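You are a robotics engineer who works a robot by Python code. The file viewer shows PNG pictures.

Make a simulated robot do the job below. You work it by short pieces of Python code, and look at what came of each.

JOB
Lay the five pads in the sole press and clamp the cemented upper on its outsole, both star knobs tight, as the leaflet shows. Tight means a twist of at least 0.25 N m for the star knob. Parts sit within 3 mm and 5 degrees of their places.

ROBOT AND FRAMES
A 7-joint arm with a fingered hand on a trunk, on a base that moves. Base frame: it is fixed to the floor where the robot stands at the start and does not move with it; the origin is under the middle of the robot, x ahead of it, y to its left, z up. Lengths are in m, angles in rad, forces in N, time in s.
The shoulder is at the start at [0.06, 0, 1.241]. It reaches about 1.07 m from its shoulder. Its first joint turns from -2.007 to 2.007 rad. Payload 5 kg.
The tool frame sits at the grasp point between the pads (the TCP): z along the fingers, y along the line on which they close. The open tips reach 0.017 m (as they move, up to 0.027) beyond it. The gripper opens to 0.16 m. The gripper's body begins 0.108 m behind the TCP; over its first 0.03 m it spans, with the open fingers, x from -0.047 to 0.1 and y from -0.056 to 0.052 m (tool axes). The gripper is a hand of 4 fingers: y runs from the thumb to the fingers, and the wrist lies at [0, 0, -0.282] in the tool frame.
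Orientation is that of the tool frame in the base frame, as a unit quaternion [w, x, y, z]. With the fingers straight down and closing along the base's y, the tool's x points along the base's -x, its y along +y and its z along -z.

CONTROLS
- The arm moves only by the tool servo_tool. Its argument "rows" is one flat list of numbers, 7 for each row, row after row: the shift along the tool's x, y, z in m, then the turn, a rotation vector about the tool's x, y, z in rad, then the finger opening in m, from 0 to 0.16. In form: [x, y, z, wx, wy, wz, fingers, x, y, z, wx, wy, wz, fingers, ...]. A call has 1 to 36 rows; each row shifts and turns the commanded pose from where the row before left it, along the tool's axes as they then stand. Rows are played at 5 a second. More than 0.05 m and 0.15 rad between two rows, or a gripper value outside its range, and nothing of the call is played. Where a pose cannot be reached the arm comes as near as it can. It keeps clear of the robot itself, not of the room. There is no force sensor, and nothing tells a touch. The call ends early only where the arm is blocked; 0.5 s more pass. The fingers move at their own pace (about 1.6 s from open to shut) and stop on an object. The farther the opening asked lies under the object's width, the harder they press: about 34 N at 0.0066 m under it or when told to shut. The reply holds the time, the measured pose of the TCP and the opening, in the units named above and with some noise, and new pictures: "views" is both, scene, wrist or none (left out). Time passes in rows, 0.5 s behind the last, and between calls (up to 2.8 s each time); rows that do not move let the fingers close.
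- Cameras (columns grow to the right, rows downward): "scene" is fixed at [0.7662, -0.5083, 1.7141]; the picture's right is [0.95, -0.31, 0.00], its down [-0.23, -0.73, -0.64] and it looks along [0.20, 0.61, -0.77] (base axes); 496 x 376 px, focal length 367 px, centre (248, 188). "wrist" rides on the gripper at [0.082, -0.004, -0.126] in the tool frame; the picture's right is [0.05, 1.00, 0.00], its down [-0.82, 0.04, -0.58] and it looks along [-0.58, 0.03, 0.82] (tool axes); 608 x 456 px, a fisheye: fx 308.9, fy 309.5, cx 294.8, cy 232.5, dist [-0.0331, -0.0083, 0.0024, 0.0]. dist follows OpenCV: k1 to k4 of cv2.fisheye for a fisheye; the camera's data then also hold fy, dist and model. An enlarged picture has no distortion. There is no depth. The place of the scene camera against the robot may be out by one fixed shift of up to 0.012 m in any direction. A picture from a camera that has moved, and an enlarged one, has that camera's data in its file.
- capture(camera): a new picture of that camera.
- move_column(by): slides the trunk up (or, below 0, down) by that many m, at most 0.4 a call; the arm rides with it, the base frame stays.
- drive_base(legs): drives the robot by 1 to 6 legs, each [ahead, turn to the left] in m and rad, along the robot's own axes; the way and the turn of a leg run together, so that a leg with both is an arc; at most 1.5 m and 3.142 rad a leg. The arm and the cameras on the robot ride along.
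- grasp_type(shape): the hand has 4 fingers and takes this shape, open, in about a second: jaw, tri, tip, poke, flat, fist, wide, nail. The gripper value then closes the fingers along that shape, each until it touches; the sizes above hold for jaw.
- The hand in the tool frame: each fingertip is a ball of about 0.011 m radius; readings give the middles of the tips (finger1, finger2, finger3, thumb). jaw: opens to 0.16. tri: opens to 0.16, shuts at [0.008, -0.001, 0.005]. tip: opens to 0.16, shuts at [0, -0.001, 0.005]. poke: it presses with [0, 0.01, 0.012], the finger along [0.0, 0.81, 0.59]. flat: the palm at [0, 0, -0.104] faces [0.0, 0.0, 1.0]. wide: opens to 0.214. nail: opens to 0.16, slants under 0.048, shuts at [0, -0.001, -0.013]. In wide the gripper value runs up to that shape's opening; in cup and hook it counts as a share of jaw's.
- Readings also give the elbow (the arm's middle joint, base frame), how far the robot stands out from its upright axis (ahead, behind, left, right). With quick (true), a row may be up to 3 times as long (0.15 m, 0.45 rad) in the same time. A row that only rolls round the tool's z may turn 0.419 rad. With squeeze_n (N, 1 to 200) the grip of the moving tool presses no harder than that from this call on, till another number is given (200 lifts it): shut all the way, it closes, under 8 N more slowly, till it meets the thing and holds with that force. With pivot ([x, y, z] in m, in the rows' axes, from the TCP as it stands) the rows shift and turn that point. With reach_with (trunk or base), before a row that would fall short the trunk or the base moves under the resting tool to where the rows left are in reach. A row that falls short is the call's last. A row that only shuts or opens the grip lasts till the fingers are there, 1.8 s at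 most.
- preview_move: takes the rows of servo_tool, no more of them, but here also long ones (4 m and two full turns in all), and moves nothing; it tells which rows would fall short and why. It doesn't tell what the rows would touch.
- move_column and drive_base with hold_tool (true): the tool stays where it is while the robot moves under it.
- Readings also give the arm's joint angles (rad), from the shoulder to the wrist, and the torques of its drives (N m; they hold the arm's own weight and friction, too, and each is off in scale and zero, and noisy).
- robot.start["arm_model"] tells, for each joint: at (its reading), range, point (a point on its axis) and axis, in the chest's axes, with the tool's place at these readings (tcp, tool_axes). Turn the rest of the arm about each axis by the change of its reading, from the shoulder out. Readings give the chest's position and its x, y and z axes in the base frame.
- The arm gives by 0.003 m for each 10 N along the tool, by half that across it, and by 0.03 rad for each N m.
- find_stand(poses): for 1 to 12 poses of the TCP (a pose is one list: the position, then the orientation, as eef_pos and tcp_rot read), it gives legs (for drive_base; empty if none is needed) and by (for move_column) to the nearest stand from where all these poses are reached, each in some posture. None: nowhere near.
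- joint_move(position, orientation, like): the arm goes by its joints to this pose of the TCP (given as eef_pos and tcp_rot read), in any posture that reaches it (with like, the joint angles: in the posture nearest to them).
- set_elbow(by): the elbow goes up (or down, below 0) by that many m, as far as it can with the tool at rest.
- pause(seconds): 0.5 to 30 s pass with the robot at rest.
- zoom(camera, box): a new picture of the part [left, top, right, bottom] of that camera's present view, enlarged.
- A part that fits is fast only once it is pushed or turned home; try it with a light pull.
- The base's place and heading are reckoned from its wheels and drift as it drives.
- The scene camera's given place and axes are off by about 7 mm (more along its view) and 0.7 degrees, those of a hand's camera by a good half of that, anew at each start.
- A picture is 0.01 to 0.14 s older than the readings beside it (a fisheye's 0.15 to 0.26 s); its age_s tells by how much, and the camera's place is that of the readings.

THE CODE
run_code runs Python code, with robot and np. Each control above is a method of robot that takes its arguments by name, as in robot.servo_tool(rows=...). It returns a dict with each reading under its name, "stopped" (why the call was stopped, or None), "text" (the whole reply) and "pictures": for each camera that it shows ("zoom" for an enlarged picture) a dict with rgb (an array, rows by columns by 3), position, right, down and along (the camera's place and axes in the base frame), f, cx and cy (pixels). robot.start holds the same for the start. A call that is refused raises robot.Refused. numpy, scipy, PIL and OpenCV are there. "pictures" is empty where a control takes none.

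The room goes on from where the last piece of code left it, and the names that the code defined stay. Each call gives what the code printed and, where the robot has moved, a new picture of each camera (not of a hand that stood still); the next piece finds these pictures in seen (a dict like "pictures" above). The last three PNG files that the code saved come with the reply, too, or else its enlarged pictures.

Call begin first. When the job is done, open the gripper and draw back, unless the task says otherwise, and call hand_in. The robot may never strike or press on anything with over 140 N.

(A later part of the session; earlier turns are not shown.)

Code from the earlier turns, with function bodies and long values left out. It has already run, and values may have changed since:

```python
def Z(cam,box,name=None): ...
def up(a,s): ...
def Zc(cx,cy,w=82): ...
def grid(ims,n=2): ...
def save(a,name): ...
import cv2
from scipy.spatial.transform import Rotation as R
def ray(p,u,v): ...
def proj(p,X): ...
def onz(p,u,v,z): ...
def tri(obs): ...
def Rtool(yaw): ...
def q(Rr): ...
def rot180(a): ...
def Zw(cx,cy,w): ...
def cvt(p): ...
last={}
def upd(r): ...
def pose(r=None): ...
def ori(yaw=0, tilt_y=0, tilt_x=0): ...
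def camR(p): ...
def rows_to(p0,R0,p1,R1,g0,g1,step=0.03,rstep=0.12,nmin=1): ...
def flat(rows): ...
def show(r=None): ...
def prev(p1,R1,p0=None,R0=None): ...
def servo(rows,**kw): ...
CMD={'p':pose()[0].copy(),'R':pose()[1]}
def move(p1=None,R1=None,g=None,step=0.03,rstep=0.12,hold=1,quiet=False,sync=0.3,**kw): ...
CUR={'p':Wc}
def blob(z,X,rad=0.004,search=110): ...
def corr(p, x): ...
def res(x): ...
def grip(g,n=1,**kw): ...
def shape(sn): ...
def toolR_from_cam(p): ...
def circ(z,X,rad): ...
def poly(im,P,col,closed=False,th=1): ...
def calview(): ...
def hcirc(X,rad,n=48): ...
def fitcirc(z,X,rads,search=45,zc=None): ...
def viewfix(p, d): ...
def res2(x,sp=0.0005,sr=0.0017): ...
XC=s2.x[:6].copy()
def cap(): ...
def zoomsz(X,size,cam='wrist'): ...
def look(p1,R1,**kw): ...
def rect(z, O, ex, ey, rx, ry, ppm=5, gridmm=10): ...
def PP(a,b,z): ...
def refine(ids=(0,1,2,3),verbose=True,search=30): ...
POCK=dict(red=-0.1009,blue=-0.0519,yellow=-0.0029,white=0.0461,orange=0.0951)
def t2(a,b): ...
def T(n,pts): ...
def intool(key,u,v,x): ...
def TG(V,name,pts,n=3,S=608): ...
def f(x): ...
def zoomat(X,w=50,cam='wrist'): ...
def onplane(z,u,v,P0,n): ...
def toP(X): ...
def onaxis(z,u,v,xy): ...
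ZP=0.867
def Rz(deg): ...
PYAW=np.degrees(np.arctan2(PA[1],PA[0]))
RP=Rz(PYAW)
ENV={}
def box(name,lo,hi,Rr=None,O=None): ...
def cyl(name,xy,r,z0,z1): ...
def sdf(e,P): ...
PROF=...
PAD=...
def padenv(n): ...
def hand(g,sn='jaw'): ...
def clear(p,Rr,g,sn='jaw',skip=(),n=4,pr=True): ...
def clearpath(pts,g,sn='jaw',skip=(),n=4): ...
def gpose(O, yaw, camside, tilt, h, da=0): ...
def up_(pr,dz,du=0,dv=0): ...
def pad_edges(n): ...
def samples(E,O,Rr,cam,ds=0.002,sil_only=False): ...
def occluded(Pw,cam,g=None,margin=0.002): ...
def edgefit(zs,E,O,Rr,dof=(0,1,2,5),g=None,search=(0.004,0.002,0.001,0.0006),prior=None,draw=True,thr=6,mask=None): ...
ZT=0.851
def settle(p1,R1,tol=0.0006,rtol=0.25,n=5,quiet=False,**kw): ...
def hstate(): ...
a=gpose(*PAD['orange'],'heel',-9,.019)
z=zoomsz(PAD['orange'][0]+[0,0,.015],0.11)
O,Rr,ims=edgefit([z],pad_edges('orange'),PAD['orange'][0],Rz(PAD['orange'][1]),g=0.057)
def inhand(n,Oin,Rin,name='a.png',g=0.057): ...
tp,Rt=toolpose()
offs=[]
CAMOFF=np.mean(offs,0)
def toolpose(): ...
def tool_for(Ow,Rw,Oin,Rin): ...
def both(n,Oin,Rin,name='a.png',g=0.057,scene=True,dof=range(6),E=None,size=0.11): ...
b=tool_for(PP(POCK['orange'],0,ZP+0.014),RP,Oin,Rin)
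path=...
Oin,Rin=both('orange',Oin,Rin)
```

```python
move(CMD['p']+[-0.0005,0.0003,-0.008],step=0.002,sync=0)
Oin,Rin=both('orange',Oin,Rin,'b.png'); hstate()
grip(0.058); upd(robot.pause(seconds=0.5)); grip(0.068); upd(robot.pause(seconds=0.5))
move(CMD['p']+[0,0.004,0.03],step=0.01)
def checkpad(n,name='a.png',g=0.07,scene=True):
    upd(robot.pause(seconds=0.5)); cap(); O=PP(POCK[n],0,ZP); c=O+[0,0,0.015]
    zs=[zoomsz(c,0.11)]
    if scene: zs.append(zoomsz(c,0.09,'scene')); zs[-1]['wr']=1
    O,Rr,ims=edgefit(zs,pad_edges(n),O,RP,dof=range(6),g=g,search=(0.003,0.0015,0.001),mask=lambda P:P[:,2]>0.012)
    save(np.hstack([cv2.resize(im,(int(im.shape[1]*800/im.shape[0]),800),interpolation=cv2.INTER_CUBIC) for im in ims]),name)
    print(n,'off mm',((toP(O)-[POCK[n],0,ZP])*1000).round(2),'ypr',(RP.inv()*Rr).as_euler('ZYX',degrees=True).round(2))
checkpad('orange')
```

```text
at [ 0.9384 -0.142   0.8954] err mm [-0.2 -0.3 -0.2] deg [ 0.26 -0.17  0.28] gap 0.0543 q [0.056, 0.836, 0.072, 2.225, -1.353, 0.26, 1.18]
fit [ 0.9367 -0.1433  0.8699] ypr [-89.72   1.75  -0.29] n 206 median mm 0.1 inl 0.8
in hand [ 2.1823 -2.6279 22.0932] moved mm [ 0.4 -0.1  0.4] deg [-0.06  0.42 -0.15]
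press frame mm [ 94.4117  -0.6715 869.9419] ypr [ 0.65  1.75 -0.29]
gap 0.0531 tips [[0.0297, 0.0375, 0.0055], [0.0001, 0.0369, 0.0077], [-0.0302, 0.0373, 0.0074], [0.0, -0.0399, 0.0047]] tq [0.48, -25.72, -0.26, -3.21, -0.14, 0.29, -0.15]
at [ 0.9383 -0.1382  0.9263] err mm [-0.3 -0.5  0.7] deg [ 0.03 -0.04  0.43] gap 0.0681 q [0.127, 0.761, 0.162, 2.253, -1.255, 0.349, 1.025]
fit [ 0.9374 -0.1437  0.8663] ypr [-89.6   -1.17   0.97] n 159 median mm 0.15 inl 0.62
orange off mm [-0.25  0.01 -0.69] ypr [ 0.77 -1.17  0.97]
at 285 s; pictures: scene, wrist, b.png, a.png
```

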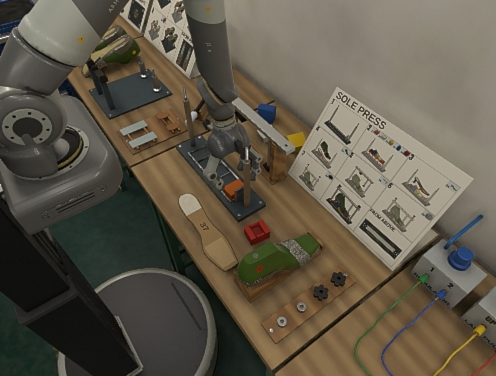

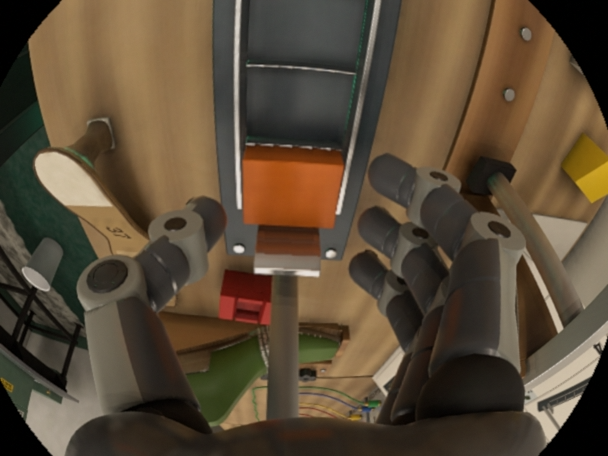

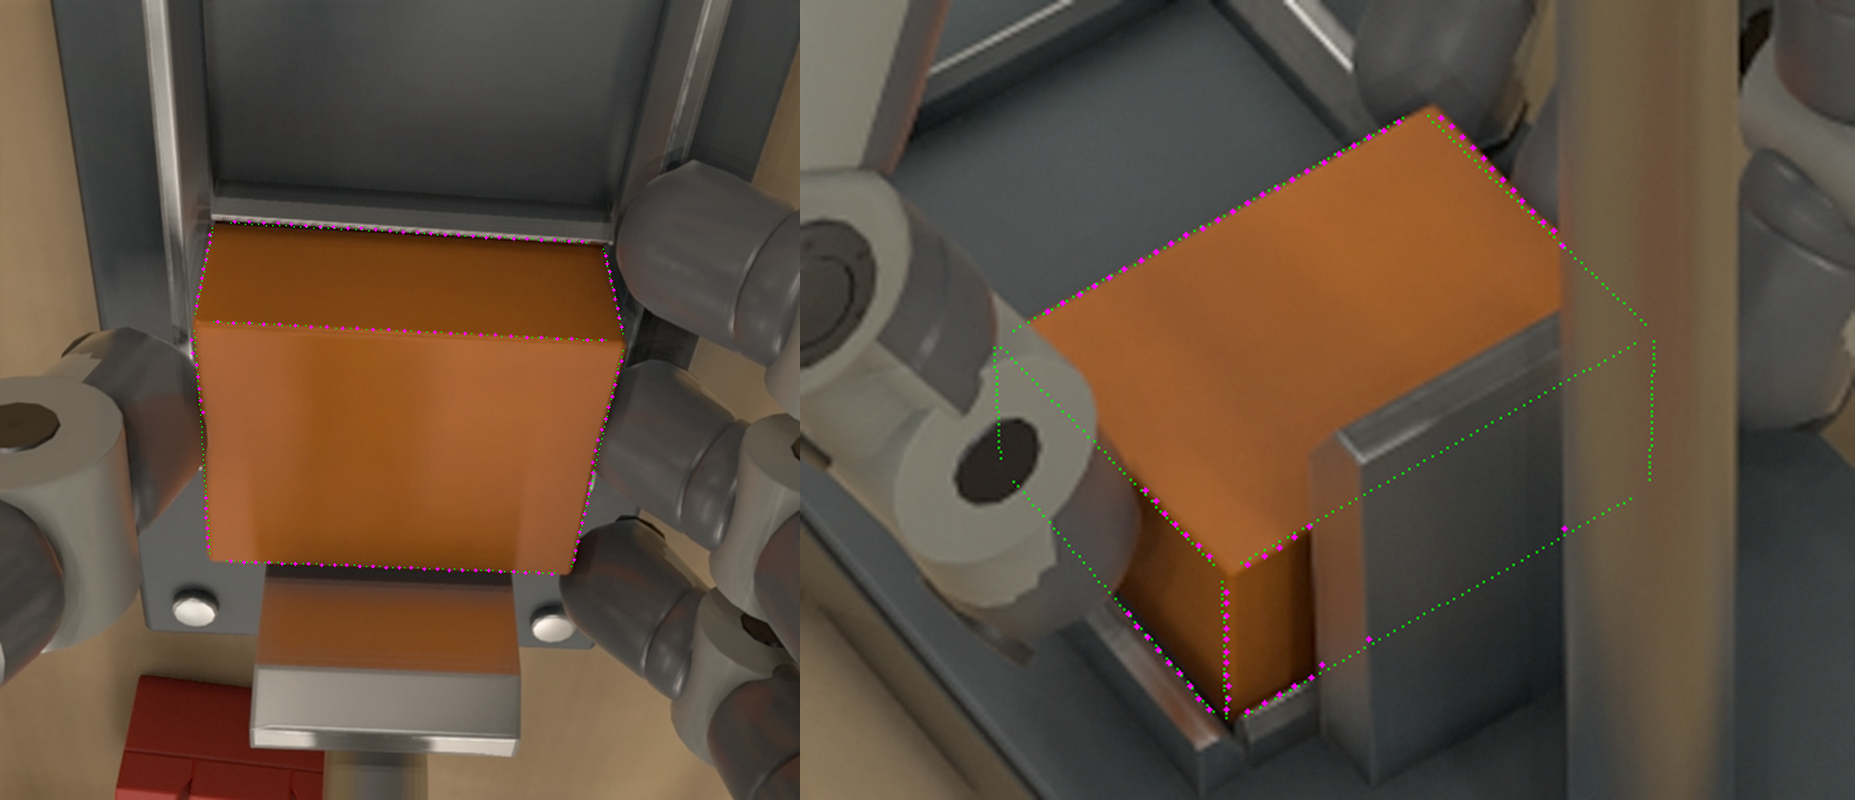

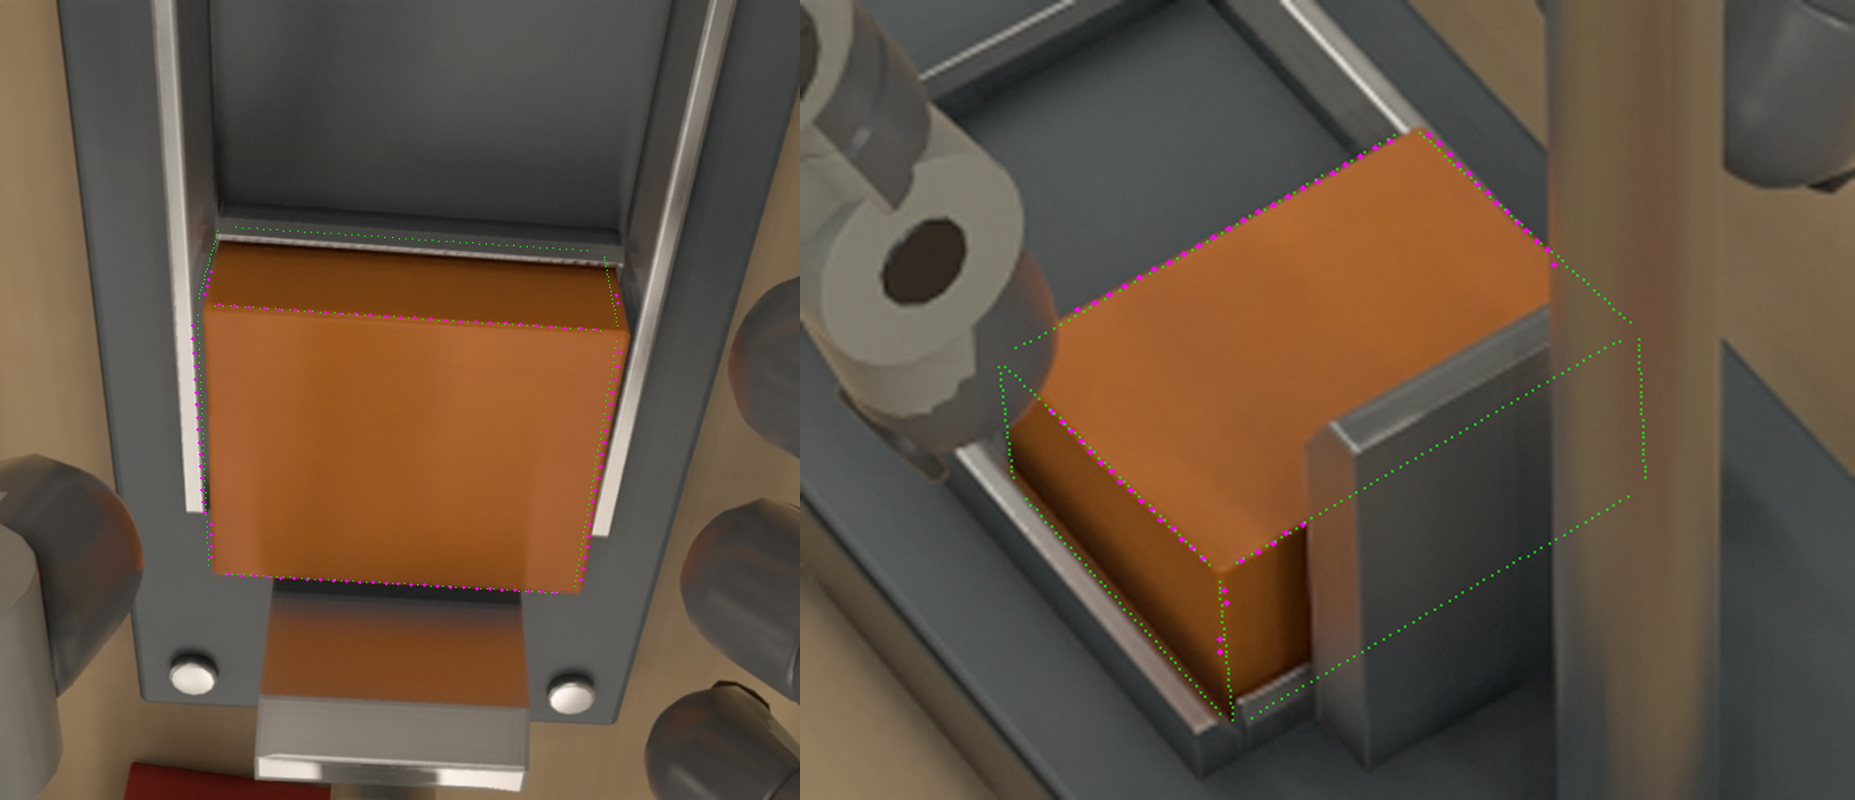

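```python
PAD['orange']=[PP(POCK['orange'],0,ZP),PYAW]; padenv('orange')
PAD['white'][0][2]=ZT
a=gpose(*PAD['white'],'heel',0,.017)
path=[(CMD['p'],CMD['R']),(np.array([0.938,-0.09,1.0]),CMD['R']),(np.array([0.938,-0.06,1.12]),a[1]),(np.array([1.1,0.0,1.12]),a[1]),(np.array([a[0][0]+0.03,a[0][1],1.12]),a[1])]
clearpath(path,0.07)
clearpath([path[-1],up_(a,0.04,0.03)],0.07); clearpath([up_(a,0.04,0.03),up_(a,0.01,0.028)],0.13); clearpath([up_(a,0.01,0.028),up_(a,0.01,0.0)],0.13); clear(*a,0.07,skip=['white'])
for pp in path[1:]: move(*pp,g=0.07)
print(prev(*a).split('\n')[0])
look(*up_(a,0.09,0.03),step=0.02)
z=zoomsz(PAD['white'][0]+[0,0,.015],0.1)
O,Rr,ims=edgefit([z],pad_edges('white'),PAD['white'][0],Rz(PAD['white'][1]),g=0.07)
save(up(ims[0],1.4),'a.png')
```

```text
[(17.3, 'stop', 'f3tip'), (19.7, 'orange', 'f1tip'), (22.5, 'thrR', 'box'), (28.7, 'postR', 'box')]
[(15.3, 'blue', 'f1tip'), (17.4, 'heelblk', 'th'), (18.5, 'white', 'thtip'), (19.4, 'bar', 'th')]
[(8.6, 'white', 'thtip'), (12.4, 'standbase', 'thtip'), (14.0, 'table', 'f1tip'), (16.7, 'heelblk', 'th')]
[(4.9, 'heelblk', 'th'), (8.6, 'white', 'thtip'), (9.5, 'standbase', 'thtip'), (14.0, 'table', 'f1tip')]
[(4.0, 'table', 'f1tip'), (5.5, 'standbase', 'thtip'), (5.6, 'blue', 'f1tip'), (9.5, 'heelblk', 'th')]
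at [ 0.9383 -0.0903  1.0006] err mm [ 0.3 -0.3  0.6] deg [-0.07 -0.09  0.4 ] gap 0.0699 q [0.204, 0.583, 0.387, 2.295, -1.059, 0.557, 0.817]
at [ 0.9389 -0.0597  1.1188] err mm [ 0.9  0.3 -1.2] deg [-0.25  0.38 -0.13] gap 0.07 q [0.562, 0.314, 0.735, 2.279, -0.546, 0.766, 0.33]
at [1.0999 0.0021 1.1188] err mm [-0.1  2.1 -1.2] deg [-0.25  0.38 -0.13] gap 0.0695 q [0.274, 0.663, 0.618, 1.73, -0.757, 1.065, 0.358]
at [1.2062 0.0087 1.1201] err mm [0.5 0.9 0.1] deg [0.   0.   0.28] gap 0.0695 q [0.166, 0.885, 0.567, 1.297, -0.845, 1.292, 0.19]
every row is in reach
at [1.2066 0.0071 0.9633] err mm [ 0.9 -0.7  0.3] deg [0.   0.   0.28] gap 0.0695 q [0.129, 1.114, 0.499, 1.295, -0.867, 1.025, 0.335]
fit [1.1767 0.0075 0.8512] ypr [-96.13   0.     0.  ] n 136 median mm 0.11 inl 0.93
at 294 s; pictures: scene, wrist, a.png
```

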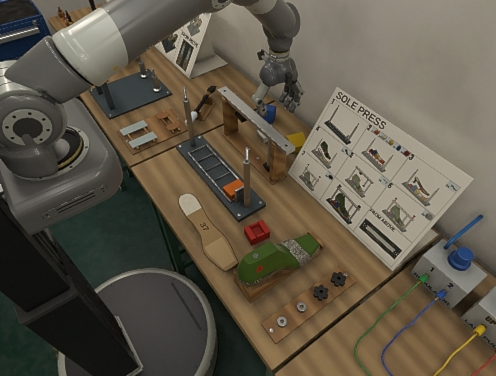

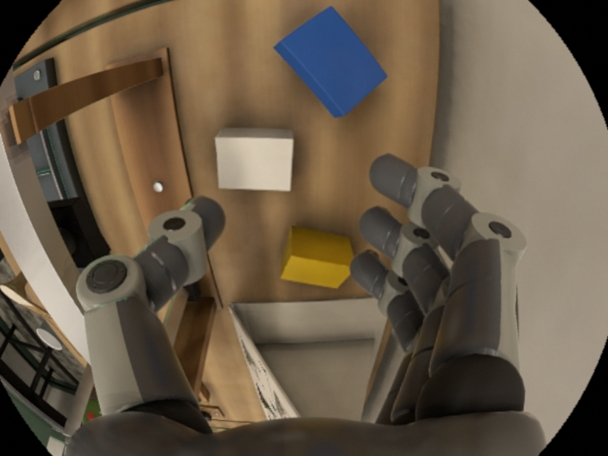

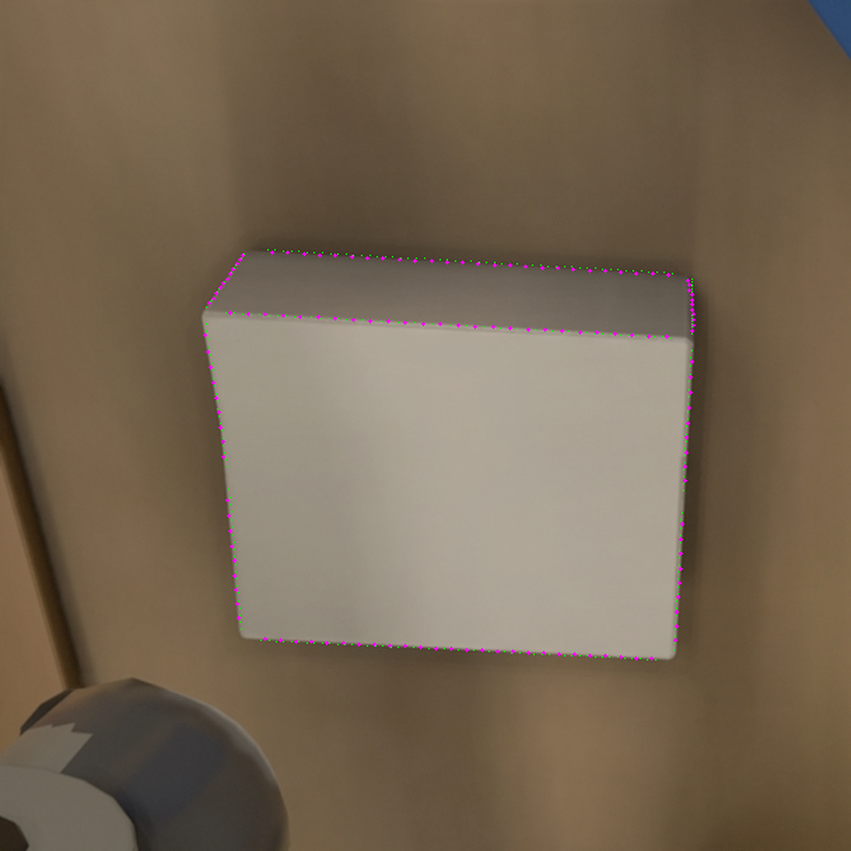

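```python
PAD['white']=[np.array([O[0],O[1],ZT]),Rr.as_euler('ZYX',degrees=True)[0]]; padenv('white')
a=gpose(*PAD['white'],'heel',0,.017)
for t in np.linspace(0,1,6): clear(*up_(a,0.004,0.028*(1-t),-0.006),0.128-0.056*t,n=3)
move(*up_(a,0.04,0.028,-0.006),g=0.128,step=0.01); move(*up_(a,0.004,0.028,-0.006),step=0.01)
move(*up_(a,0.004,0,-0.005),g=0.072,step=0.005,hold=2)
move(*a,step=0.005); settle(*a,n=3)
grip(0.064); upd(robot.pause(seconds=0.5))
tp,Rt=toolpose(); Oin,Rin=Rt.inv().apply(PAD['white'][0]-tp),Rt.inv()*Rz(PAD['white'][1]); print(Oin)
grip(0.054); upd(robot.pause(seconds=0.5)); hstate()
move(a[0]+[0,-0.002,0.006],step=0.003)
Oin,Rin=inhand('white',Oin,Rin); hstate()
clearpath([up_(a,0.006,0,-0.002),up_(a,0.012,0.028,-0.008),up_(a,0.25,0.028,-0.008)],0.056,skip=['white'])
```

```text
[(6.1, 'white', 'thtip'), (8.0, 'table', 'f1tip'), (8.6, 'standbase', 'thtip')]
[(6.5, 'white', 'thtip'), (8.0, 'table', 'f1tip'), (8.5, 'standbase', 'thtip')]
[(6.8, 'white', 'thtip'), (8.0, 'table', 'f1tip'), (8.5, 'standbase', 'thtip')]
[(6.9, 'white', 'thtip'), (8.0, 'table', 'f1tip'), (8.5, 'standbase', 'thtip')]
[(6.9, 'white', 'thtip'), (8.0, 'table', 'f1tip'), (8.5, 'standbase', 'thtip')]
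[(6.9, 'white', 'thtip'), (8.0, 'table', 'f1tip'), (8.3, 'heelblk', 'th')]
at [1.2038 0.0007 0.9141] err mm [-0.9 -0.8  1.1] deg [ 0.    0.   -0.43] gap 0.1262 q [0.131, 1.203, 0.489, 1.267, -0.894, 0.963, 0.374]
at [1.2053 0.0028 0.8769] err mm [ 0.6  1.3 -0.1] deg [ 0.    0.   -0.43] gap 0.1265 q [0.112, 1.271, 0.469, 1.222, -0.894, 0.927, 0.384]
at [1.1782 0.0039 0.875 ] err mm [ 1.4  1.4 -2. ] deg [0.1  0.06 0.22] gap 0.0656 q [0.122, 1.222, 0.456, 1.347, -0.894, 0.845, 0.454]
at [1.1755 0.0073 0.8728] err mm [-1.3 -0.2 -0.2] deg [0.   0.   0.22] gap 0.0711 q [0.113, 1.225, 0.452, 1.349, -0.894, 0.838, 0.468]
settled 2 err mm [-0.8  0.4  0.5] deg [-0.13 -0.22 -0.27]
[-0.0013  0.0002  0.0198]
gap 0.0522 tips [[0.0293, 0.0365, 0.0053], [-0.0002, 0.0397, 0.0067], [-0.0302, 0.0352, 0.0063], [-0.0005, -0.0379, 0.004]] tq [-0.31, -37.79, 7.3, -7.9, -0.06, -0.2, -0.09]
at [1.1772 0.0056 0.8789] err mm [ 0.5  0.1 -0.1] deg [-0.03 -0.16 -0.27] gap 0.0545 q [0.131, 1.215, 0.473, 1.36, -0.916, 0.853, 0.478]
fit [1.1765 0.0059 0.8562] ypr [-95.96  -0.72   0.05] n 129 median mm 0.1 inl 0.97
in hand [-0.5294 -0.917  21.3193] moved mm [ 0.7 -1.1  1.5] deg [-0.01 -0.62 -0.17]
gap 0.0519 tips [[0.0298, 0.0358, 0.0062], [0.0, 0.0389, 0.0073], [-0.0303, 0.0352, 0.0068], [0.0001, -0.0381, 0.0038]] tq [0.07, -38.17, 7.92, -8.64, -0.15, -0.29, -0.14]
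[(7.2, 'blue', 'f1'), (8.0, 'heelblk', 'th'), (10.0, 'table', 'f1tip'), (15.5, 'standbase', 'thtip')]
at 307 s; pictures: scene, wrist, a.png
```

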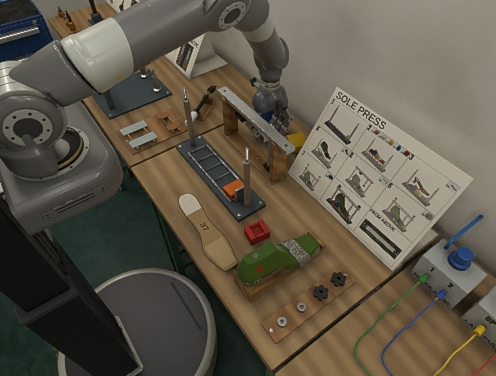

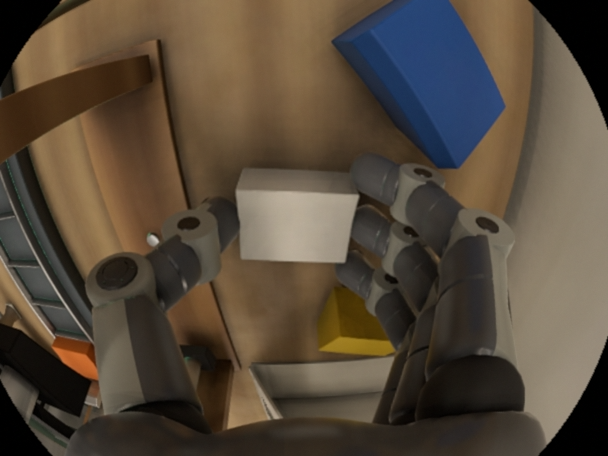

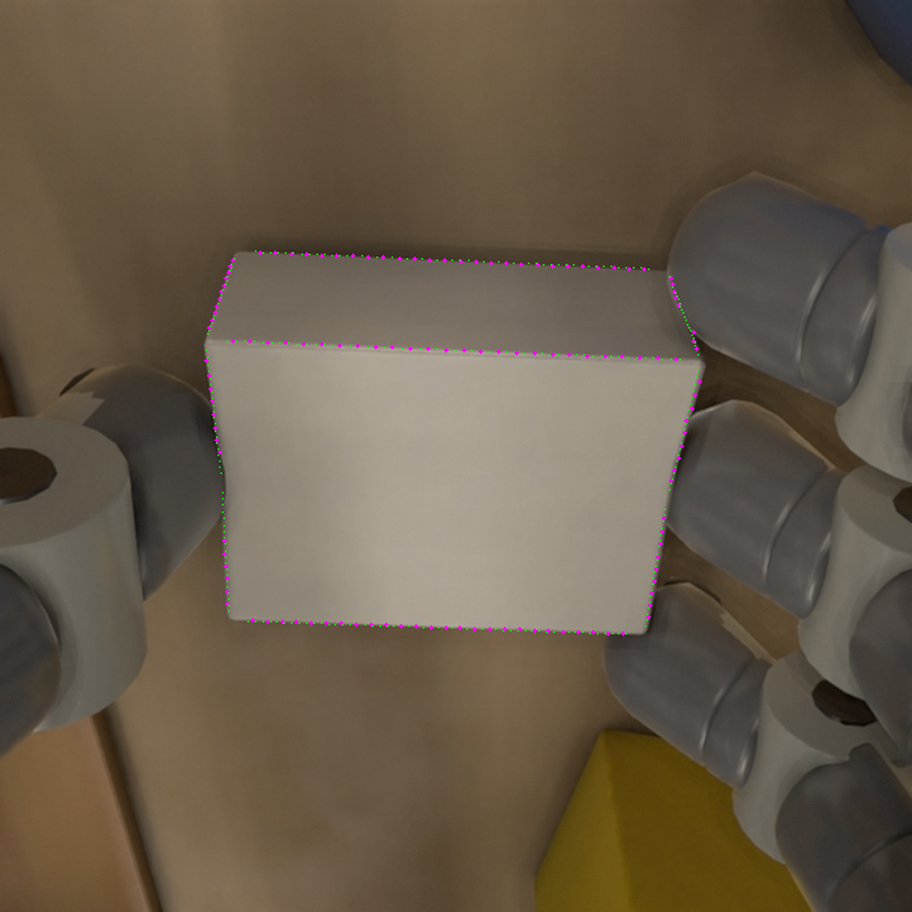

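```python
del ENV['white']
move(*up_(a,0.012,0.028,-0.009),step=0.007); move(*up_(a,0.25,0.028,-0.009),step=0.025)
STG=np.array([0.815,0.03,ZT])
b=tool_for(STG+[0,0,0.0005],RP,Oin,Rin)
path=[(CMD['p'],CMD['R']),(np.array([1.0,-0.02,1.14]),b[1]),(np.array([0.86,-0.0,1.14]),b[1]),up_(b,0.15),up_(b,0.012)]
clearpath(path,0.056)
for pp in path[1:]: move(*pp,step=0.025)
Oin,Rin=both('white',Oin,Rin)
```

```text
at [ 1.2026 -0.0029  0.8845] err mm [-2.2 -1.3 -0.5] deg [-0.06  0.1  -0.27] gap 0.0531 q [0.127, 1.253, 0.48, 1.244, -0.904, 0.932, 0.386]
at [1.2059 0.     1.1219] err mm [ 1.2  1.6 -1.1] deg [0.1  0.06 0.14] gap 0.0543 q [0.18, 0.871, 0.564, 1.311, -0.836, 1.288, 0.175]
[(15.4, 'table', 'f3tip'), (19.6, 'plate', 'f3tip'), (24.2, 'rail-', 'f3'), (46.3, 'wall', 'f1')]
at [ 1.     -0.0224  1.1397] err mm [ 0.  -2.4 -0.3] deg [-0.23  0.22 -0.12] gap 0.0539 q [0.482, 0.424, 0.757, 2.07, -0.639, 0.929, 0.272]
at [ 0.8616 -0.0002  1.143 ] err mm [ 1.6 -0.2  3. ] deg [0.03 0.26 0.04] gap 0.0539 q [0.583, 0.086, 0.911, 2.447, -0.286, 0.749, 0.211]
at [0.8178 0.0301 1.0213] err mm [ 1.9 -0.1 -1.5] deg [ 0.03  0.26 -0.05] gap 0.0541 q [0.063, 0.41, 0.525, 2.562, -0.798, 0.333, 1.042]
at [0.816  0.0292 0.8846] err mm [-0.  -1.1 -0.2] deg [ 0.03  0.26 -0.05] gap 0.0541 q [-0.7, 0.852, -0.236, 2.454, -0.833, -0.281, 1.51]
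fit [0.8181 0.0334 0.8624] ypr [-88.66  14.07   6.89] n 21 median mm 0.41 inl 0.43
in hand [ 3.4612  1.4105 22.5043] moved mm [4.  2.3 1.2] deg [-6.86 14.2  -1.01]
press frame mm [ -81.4896 -120.4283  862.3777] ypr [ 1.71 14.07  6.89]
at 319 s; pictures: scene, wrist, a.png
```

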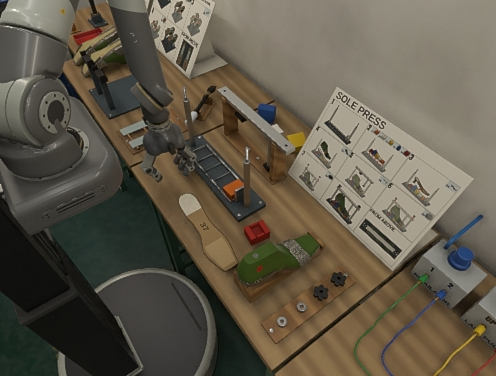

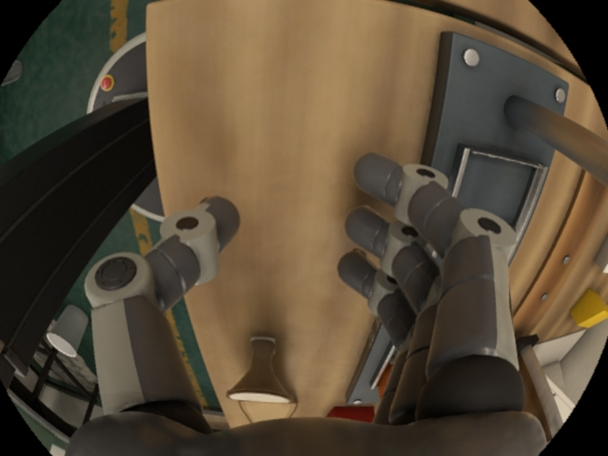

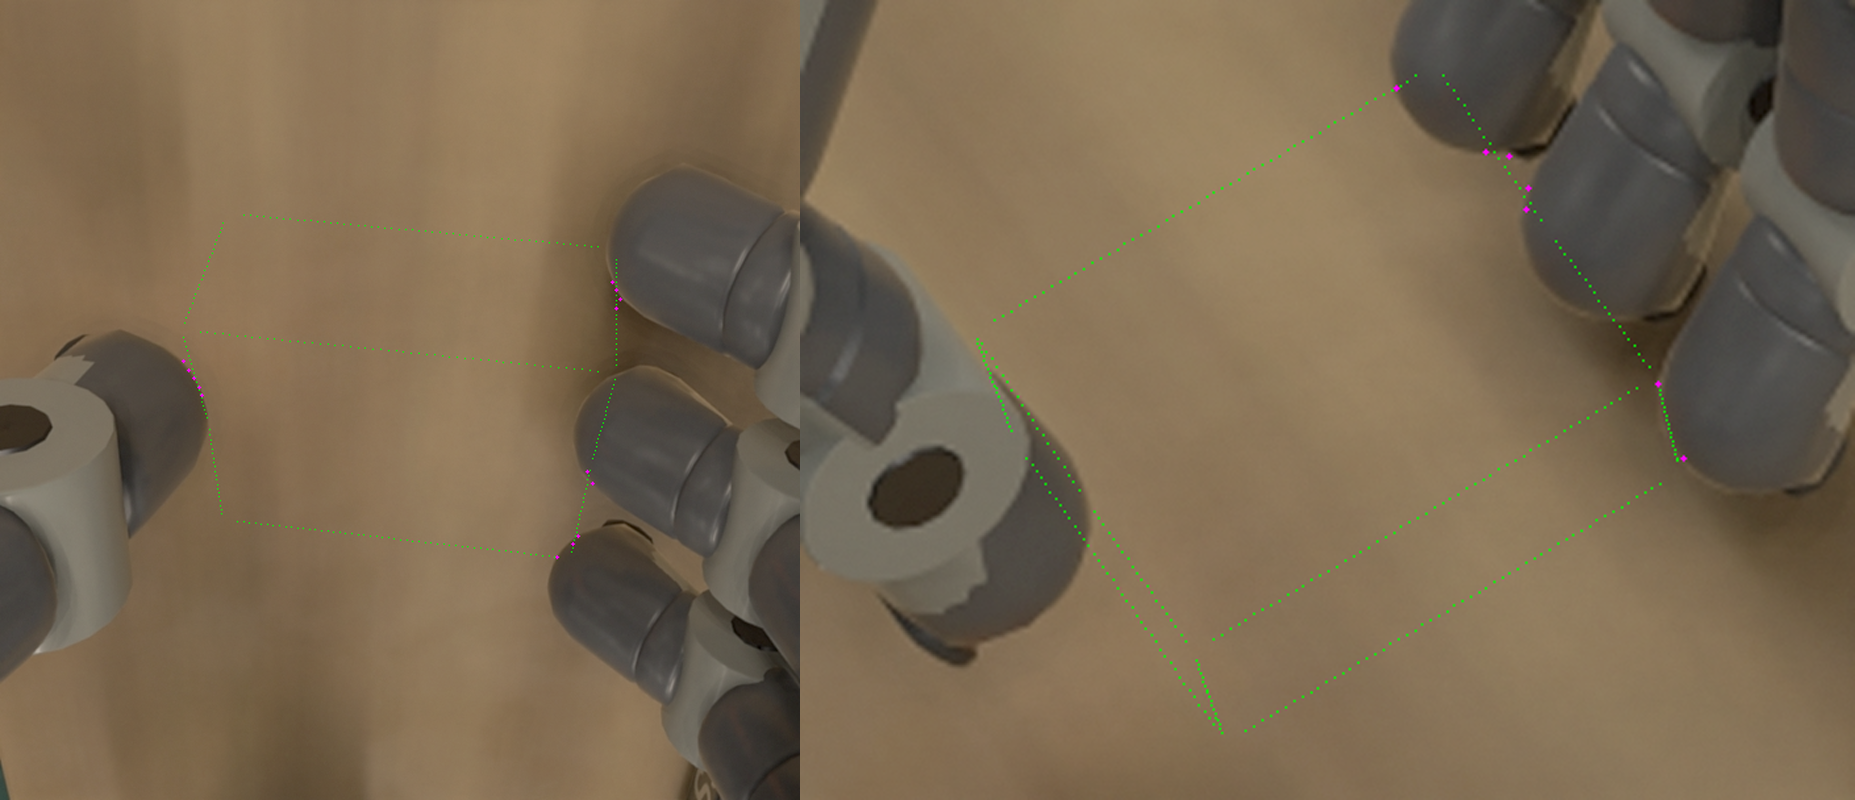

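```python
z=zoomsz([1.15,0.0,0.87],0.35,'scene'); save(up(z['rgb'],2),'a.png')
move(*up_(b,0.15)); move([0.86,0,1.14]); look([1.17,0.05,1.15],ori(-95))
z=zoomsz([1.2,0.0,0.87],0.33); save(up(z['rgb'],1.5),'b.png')
```

```text
at [0.8189 0.0284 1.025 ] err mm [ 2.9 -1.8  2.2] deg [-0.29  0.31  0.2 ] gap 0.0538 q [0.035, 0.4, 0.496, 2.559, -0.747, 0.333, 0.99]
at [0.8582 0.0019 1.1396] err mm [-1.8  1.9 -0.4] deg [0.34 0.05 0.14] gap 0.0538 q [0.553, 0.077, 0.881, 2.461, -0.264, 0.733, 0.201]
at [1.1682 0.0476 1.1521] err mm [-1.8 -2.4  2.1] deg [ 0.06 -0.1   0.16] gap 0.0538 q [0.141, 0.775, 0.597, 1.419, -0.817, 1.281, 0.26]
at 326 s; pictures: scene, wrist, a.png, b.png
```

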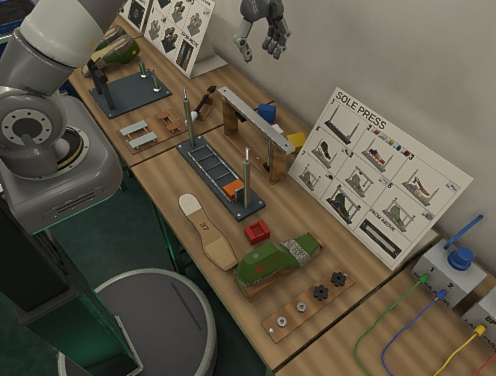

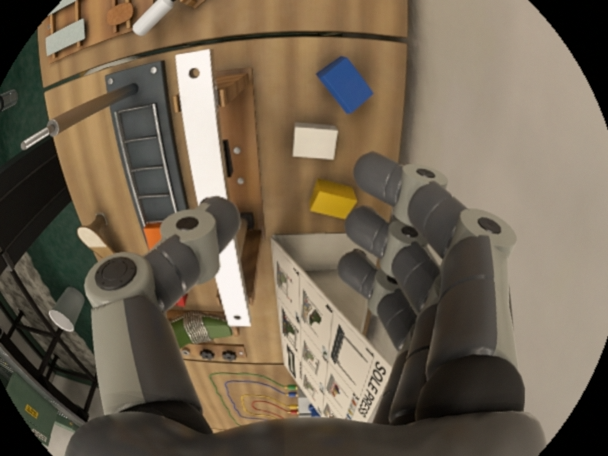

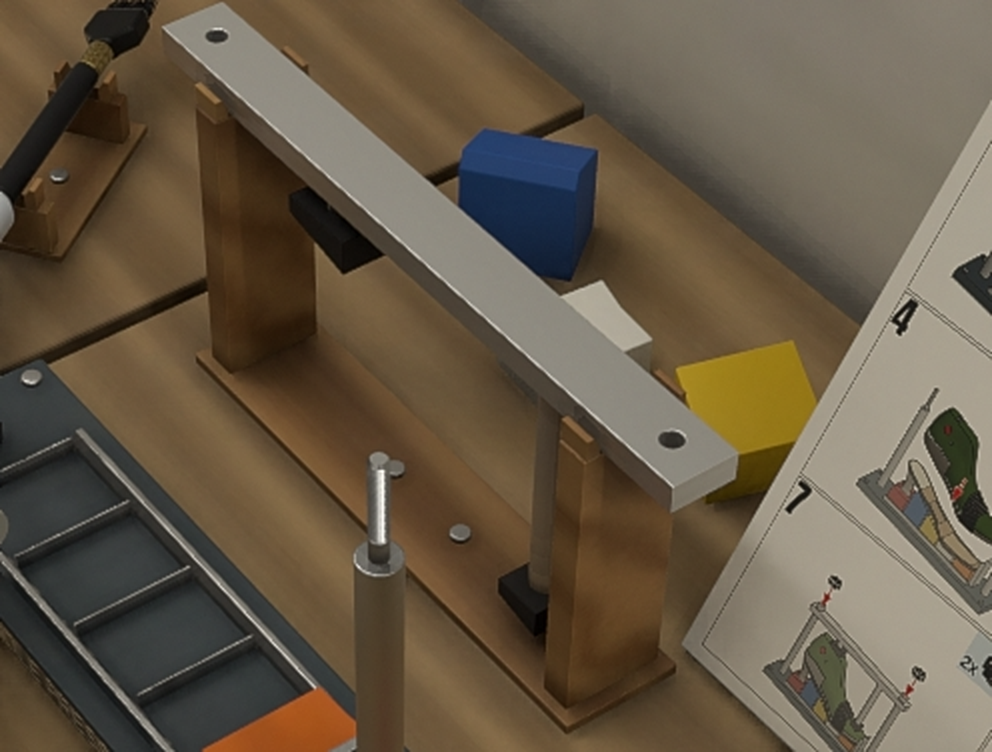

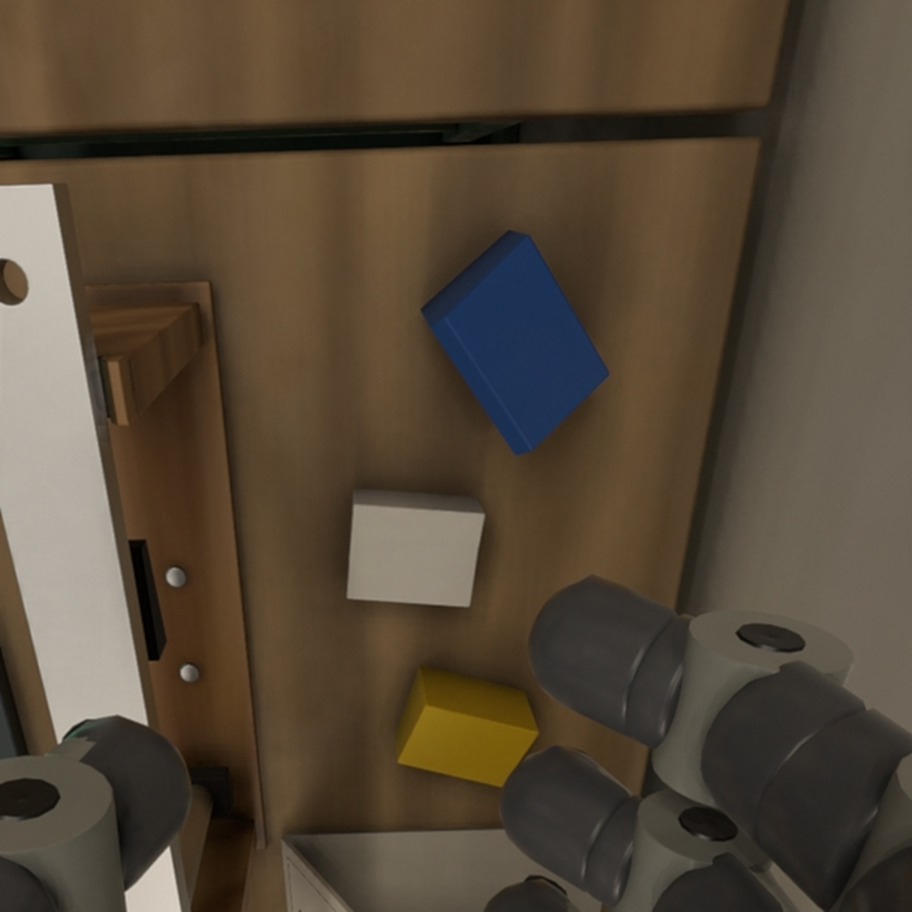

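```python
z=zoomsz([1.204,-0.002,0.865],0.1)
O,Rr,ims=edgefit([z],pad_edges('white'),[1.204,-0.002,ZT],Rz(-96),search=(0.006,0.003,0.001))
PAD['white']=[np.array([O[0],O[1],ZT]),Rr.as_euler('ZYX',degrees=True)[0]]; padenv('white')
a=gpose(*PAD['white'],'heel',0,.017,-0.012)
clearpath([up_(a,0.25),a],0.07,n=5); clear(*a,0.03,skip=['white'])
move(*up_(a,0.25),g=0.07); look(*up_(a,0.06),step=0.02)
z=zoomsz(PAD['white'][0]+[0,0,.015],0.1)
O,Rr,ims2=edgefit([z],pad_edges('white'),PAD['white'][0],Rz(PAD['white'][1]),g=0.07)
save(np.hstack([ims[0],ims2[0]]),'a.png')
```

```text
fit [1.1956 0.0001 0.8535] ypr [-95.87   0.     0.  ] n 136 median mm 0.14 inl 0.85
[(4.0, 'table', 'f1tip'), (6.4, 'blue', 'f1tip'), (6.5, 'white', 'f3tip'), (8.5, 'heelblk', 'th'), (10.5, 'bar', 'th')]
[(-0.7, 'blue', 'f1tip'), (4.0, 'table', 'f1tip'), (31.6, 'heelblk', 'th'), (36.7, 'yellow', 'f3tip')]
at [1.1941 0.0124 1.1239] err mm [-2.8  0.4  0.9] deg [-0.16  0.03  0.04] gap 0.0695 q [0.166, 0.852, 0.562, 1.346, -0.826, 1.271, 0.206]
at [1.198  0.0115 0.934 ] err mm [ 1.1 -0.6  1. ] deg [-0.16  0.03  0.04] gap 0.0696 q [0.122, 1.157, 0.494, 1.306, -0.888, 0.974, 0.38]
fit [1.1956 0.0002 0.8508] ypr [-96.06   0.     0.  ] n 136 median mm 0.09 inl 0.95
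at 330 s; pictures: scene, wrist, a.png
```

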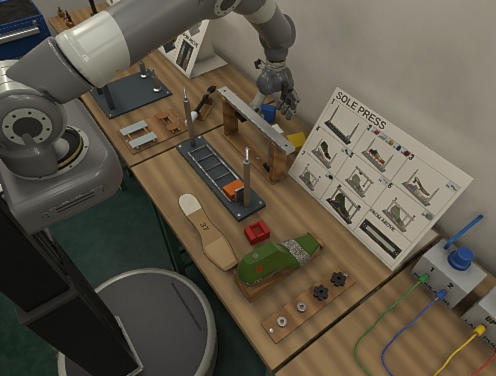

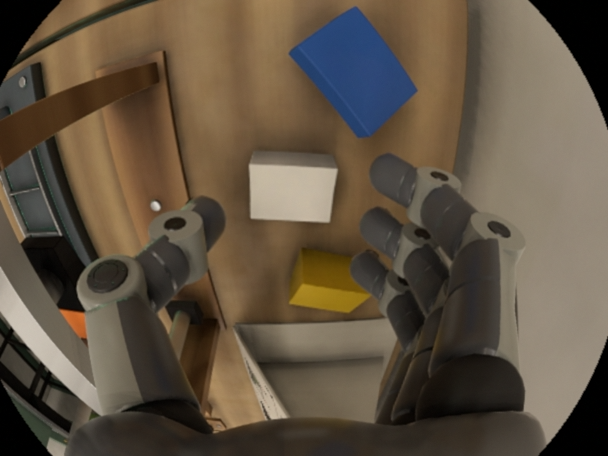

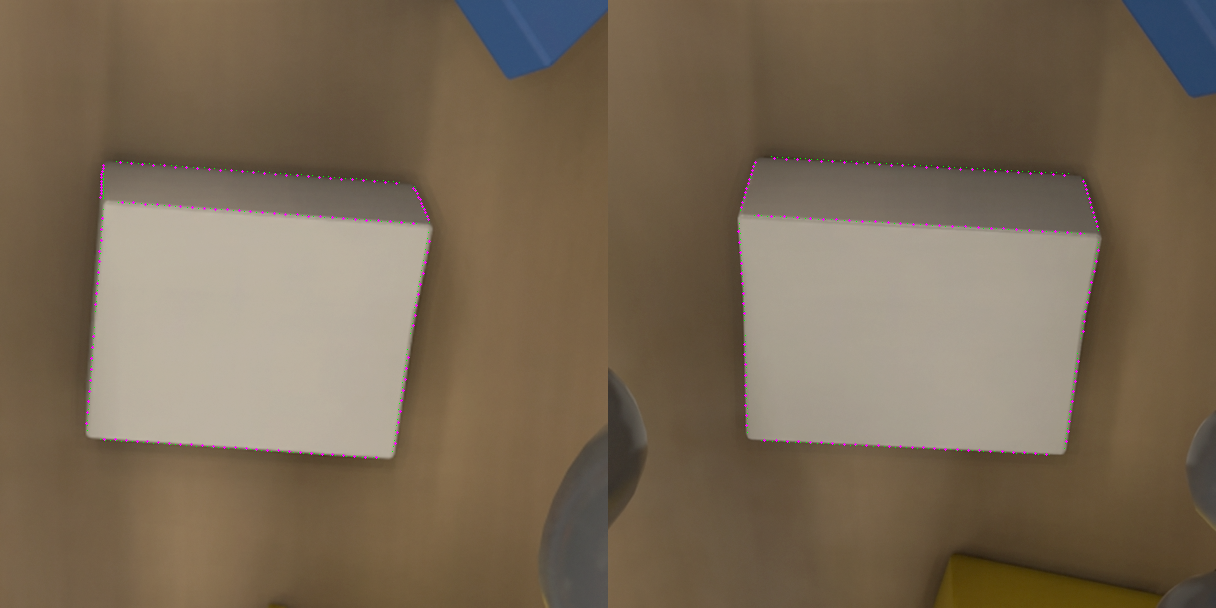

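```python
PAD['white']=[np.array([O[0],O[1],ZT]),Rr.as_euler('ZYX',degrees=True)[0]]; padenv('white')
a=gpose(*PAD['white'],'heel',0,.0165,-0.010)
move(*up_(a,0.02),step=0.015); move(*a,step=0.005); settle(*a,n=3)
grip(0.063); upd(robot.pause(seconds=0.5))
tp,Rt=toolpose(); Oin,Rin=Rt.inv().apply(PAD['white'][0]-tp),Rt.inv()*Rz(PAD['white'][1]); print(Oin)
grip(0.0,squeeze_n=15); upd(robot.pause(seconds=1.0)); hstate()
Oin,Rin=inhand('white',Oin,Rin,'b.png'); 
move(a[0]+[0,-0.002,0.006],step=0.003)
Oin,Rin=inhand('white',Oin,Rin); hstate()
```

```text
at [1.1956 0.0097 0.8918] err mm [-1.1 -0.5 -0.7] deg [ 0.22 -0.13 -0.17] gap 0.0696 q [0.112, 1.227, 0.471, 1.279, -0.885, 0.911, 0.408]
at [1.1966 0.0097 0.8727] err mm [-0.1 -0.5  0.2] deg [ 0.22 -0.13 -0.25] gap 0.0696 q [0.103, 1.265, 0.461, 1.251, -0.885, 0.894, 0.412]
settled 2 err mm [ 0.1 -0.  -0.7] deg [ 0.12 -0.19 -0.17]
[-0.0116 -0.0012  0.0196]
gap 0.0467 tips [[0.0295, 0.0149, 0.0073], [0.0004, 0.0389, 0.0069], [-0.0295, 0.039, 0.0057], [0.0002, -0.0409, 0.0051]] tq [0.15, -38.0, 7.52, -9.17, -0.06, -0.2, -0.15]
fit [ 1.1949 -0.0003  0.8516] ypr [-97.41  -0.08   0.23] n 119 median mm 0.08 inl 0.82
in hand [-12.1513  -1.9246  19.0813] moved mm [-0.6 -0.7 -0.6] deg [-0.25 -0.1   1.28]
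at [1.1982 0.008  0.8769] err mm [ 1.5 -0.2 -1.6] deg [ 0.22 -0.13 -0.08] gap 0.0423 q [0.105, 1.257, 0.461, 1.257, -0.881, 0.895, 0.408]
fit [ 1.1963 -0.0037  0.8559] ypr [-98.32  -0.45  -1.06] n 114 median mm 0.1 inl 0.91
in hand [-12.3873  -0.8221  18.4515] moved mm [-0.2  1.1 -0.6] deg [ 1.18 -0.32  0.98]
gap 0.0424 tips [[0.0301, 0.0034, 0.0045], [0.0004, 0.0389, 0.0069], [-0.0303, 0.0379, 0.0056], [0.0007, -0.0365, 0.0045]] tq [-0.48, -39.78, 7.74, -9.27, -0.15, -0.23, -0.16]
at 340 s; pictures: scene, wrist, b.png, a.png
```

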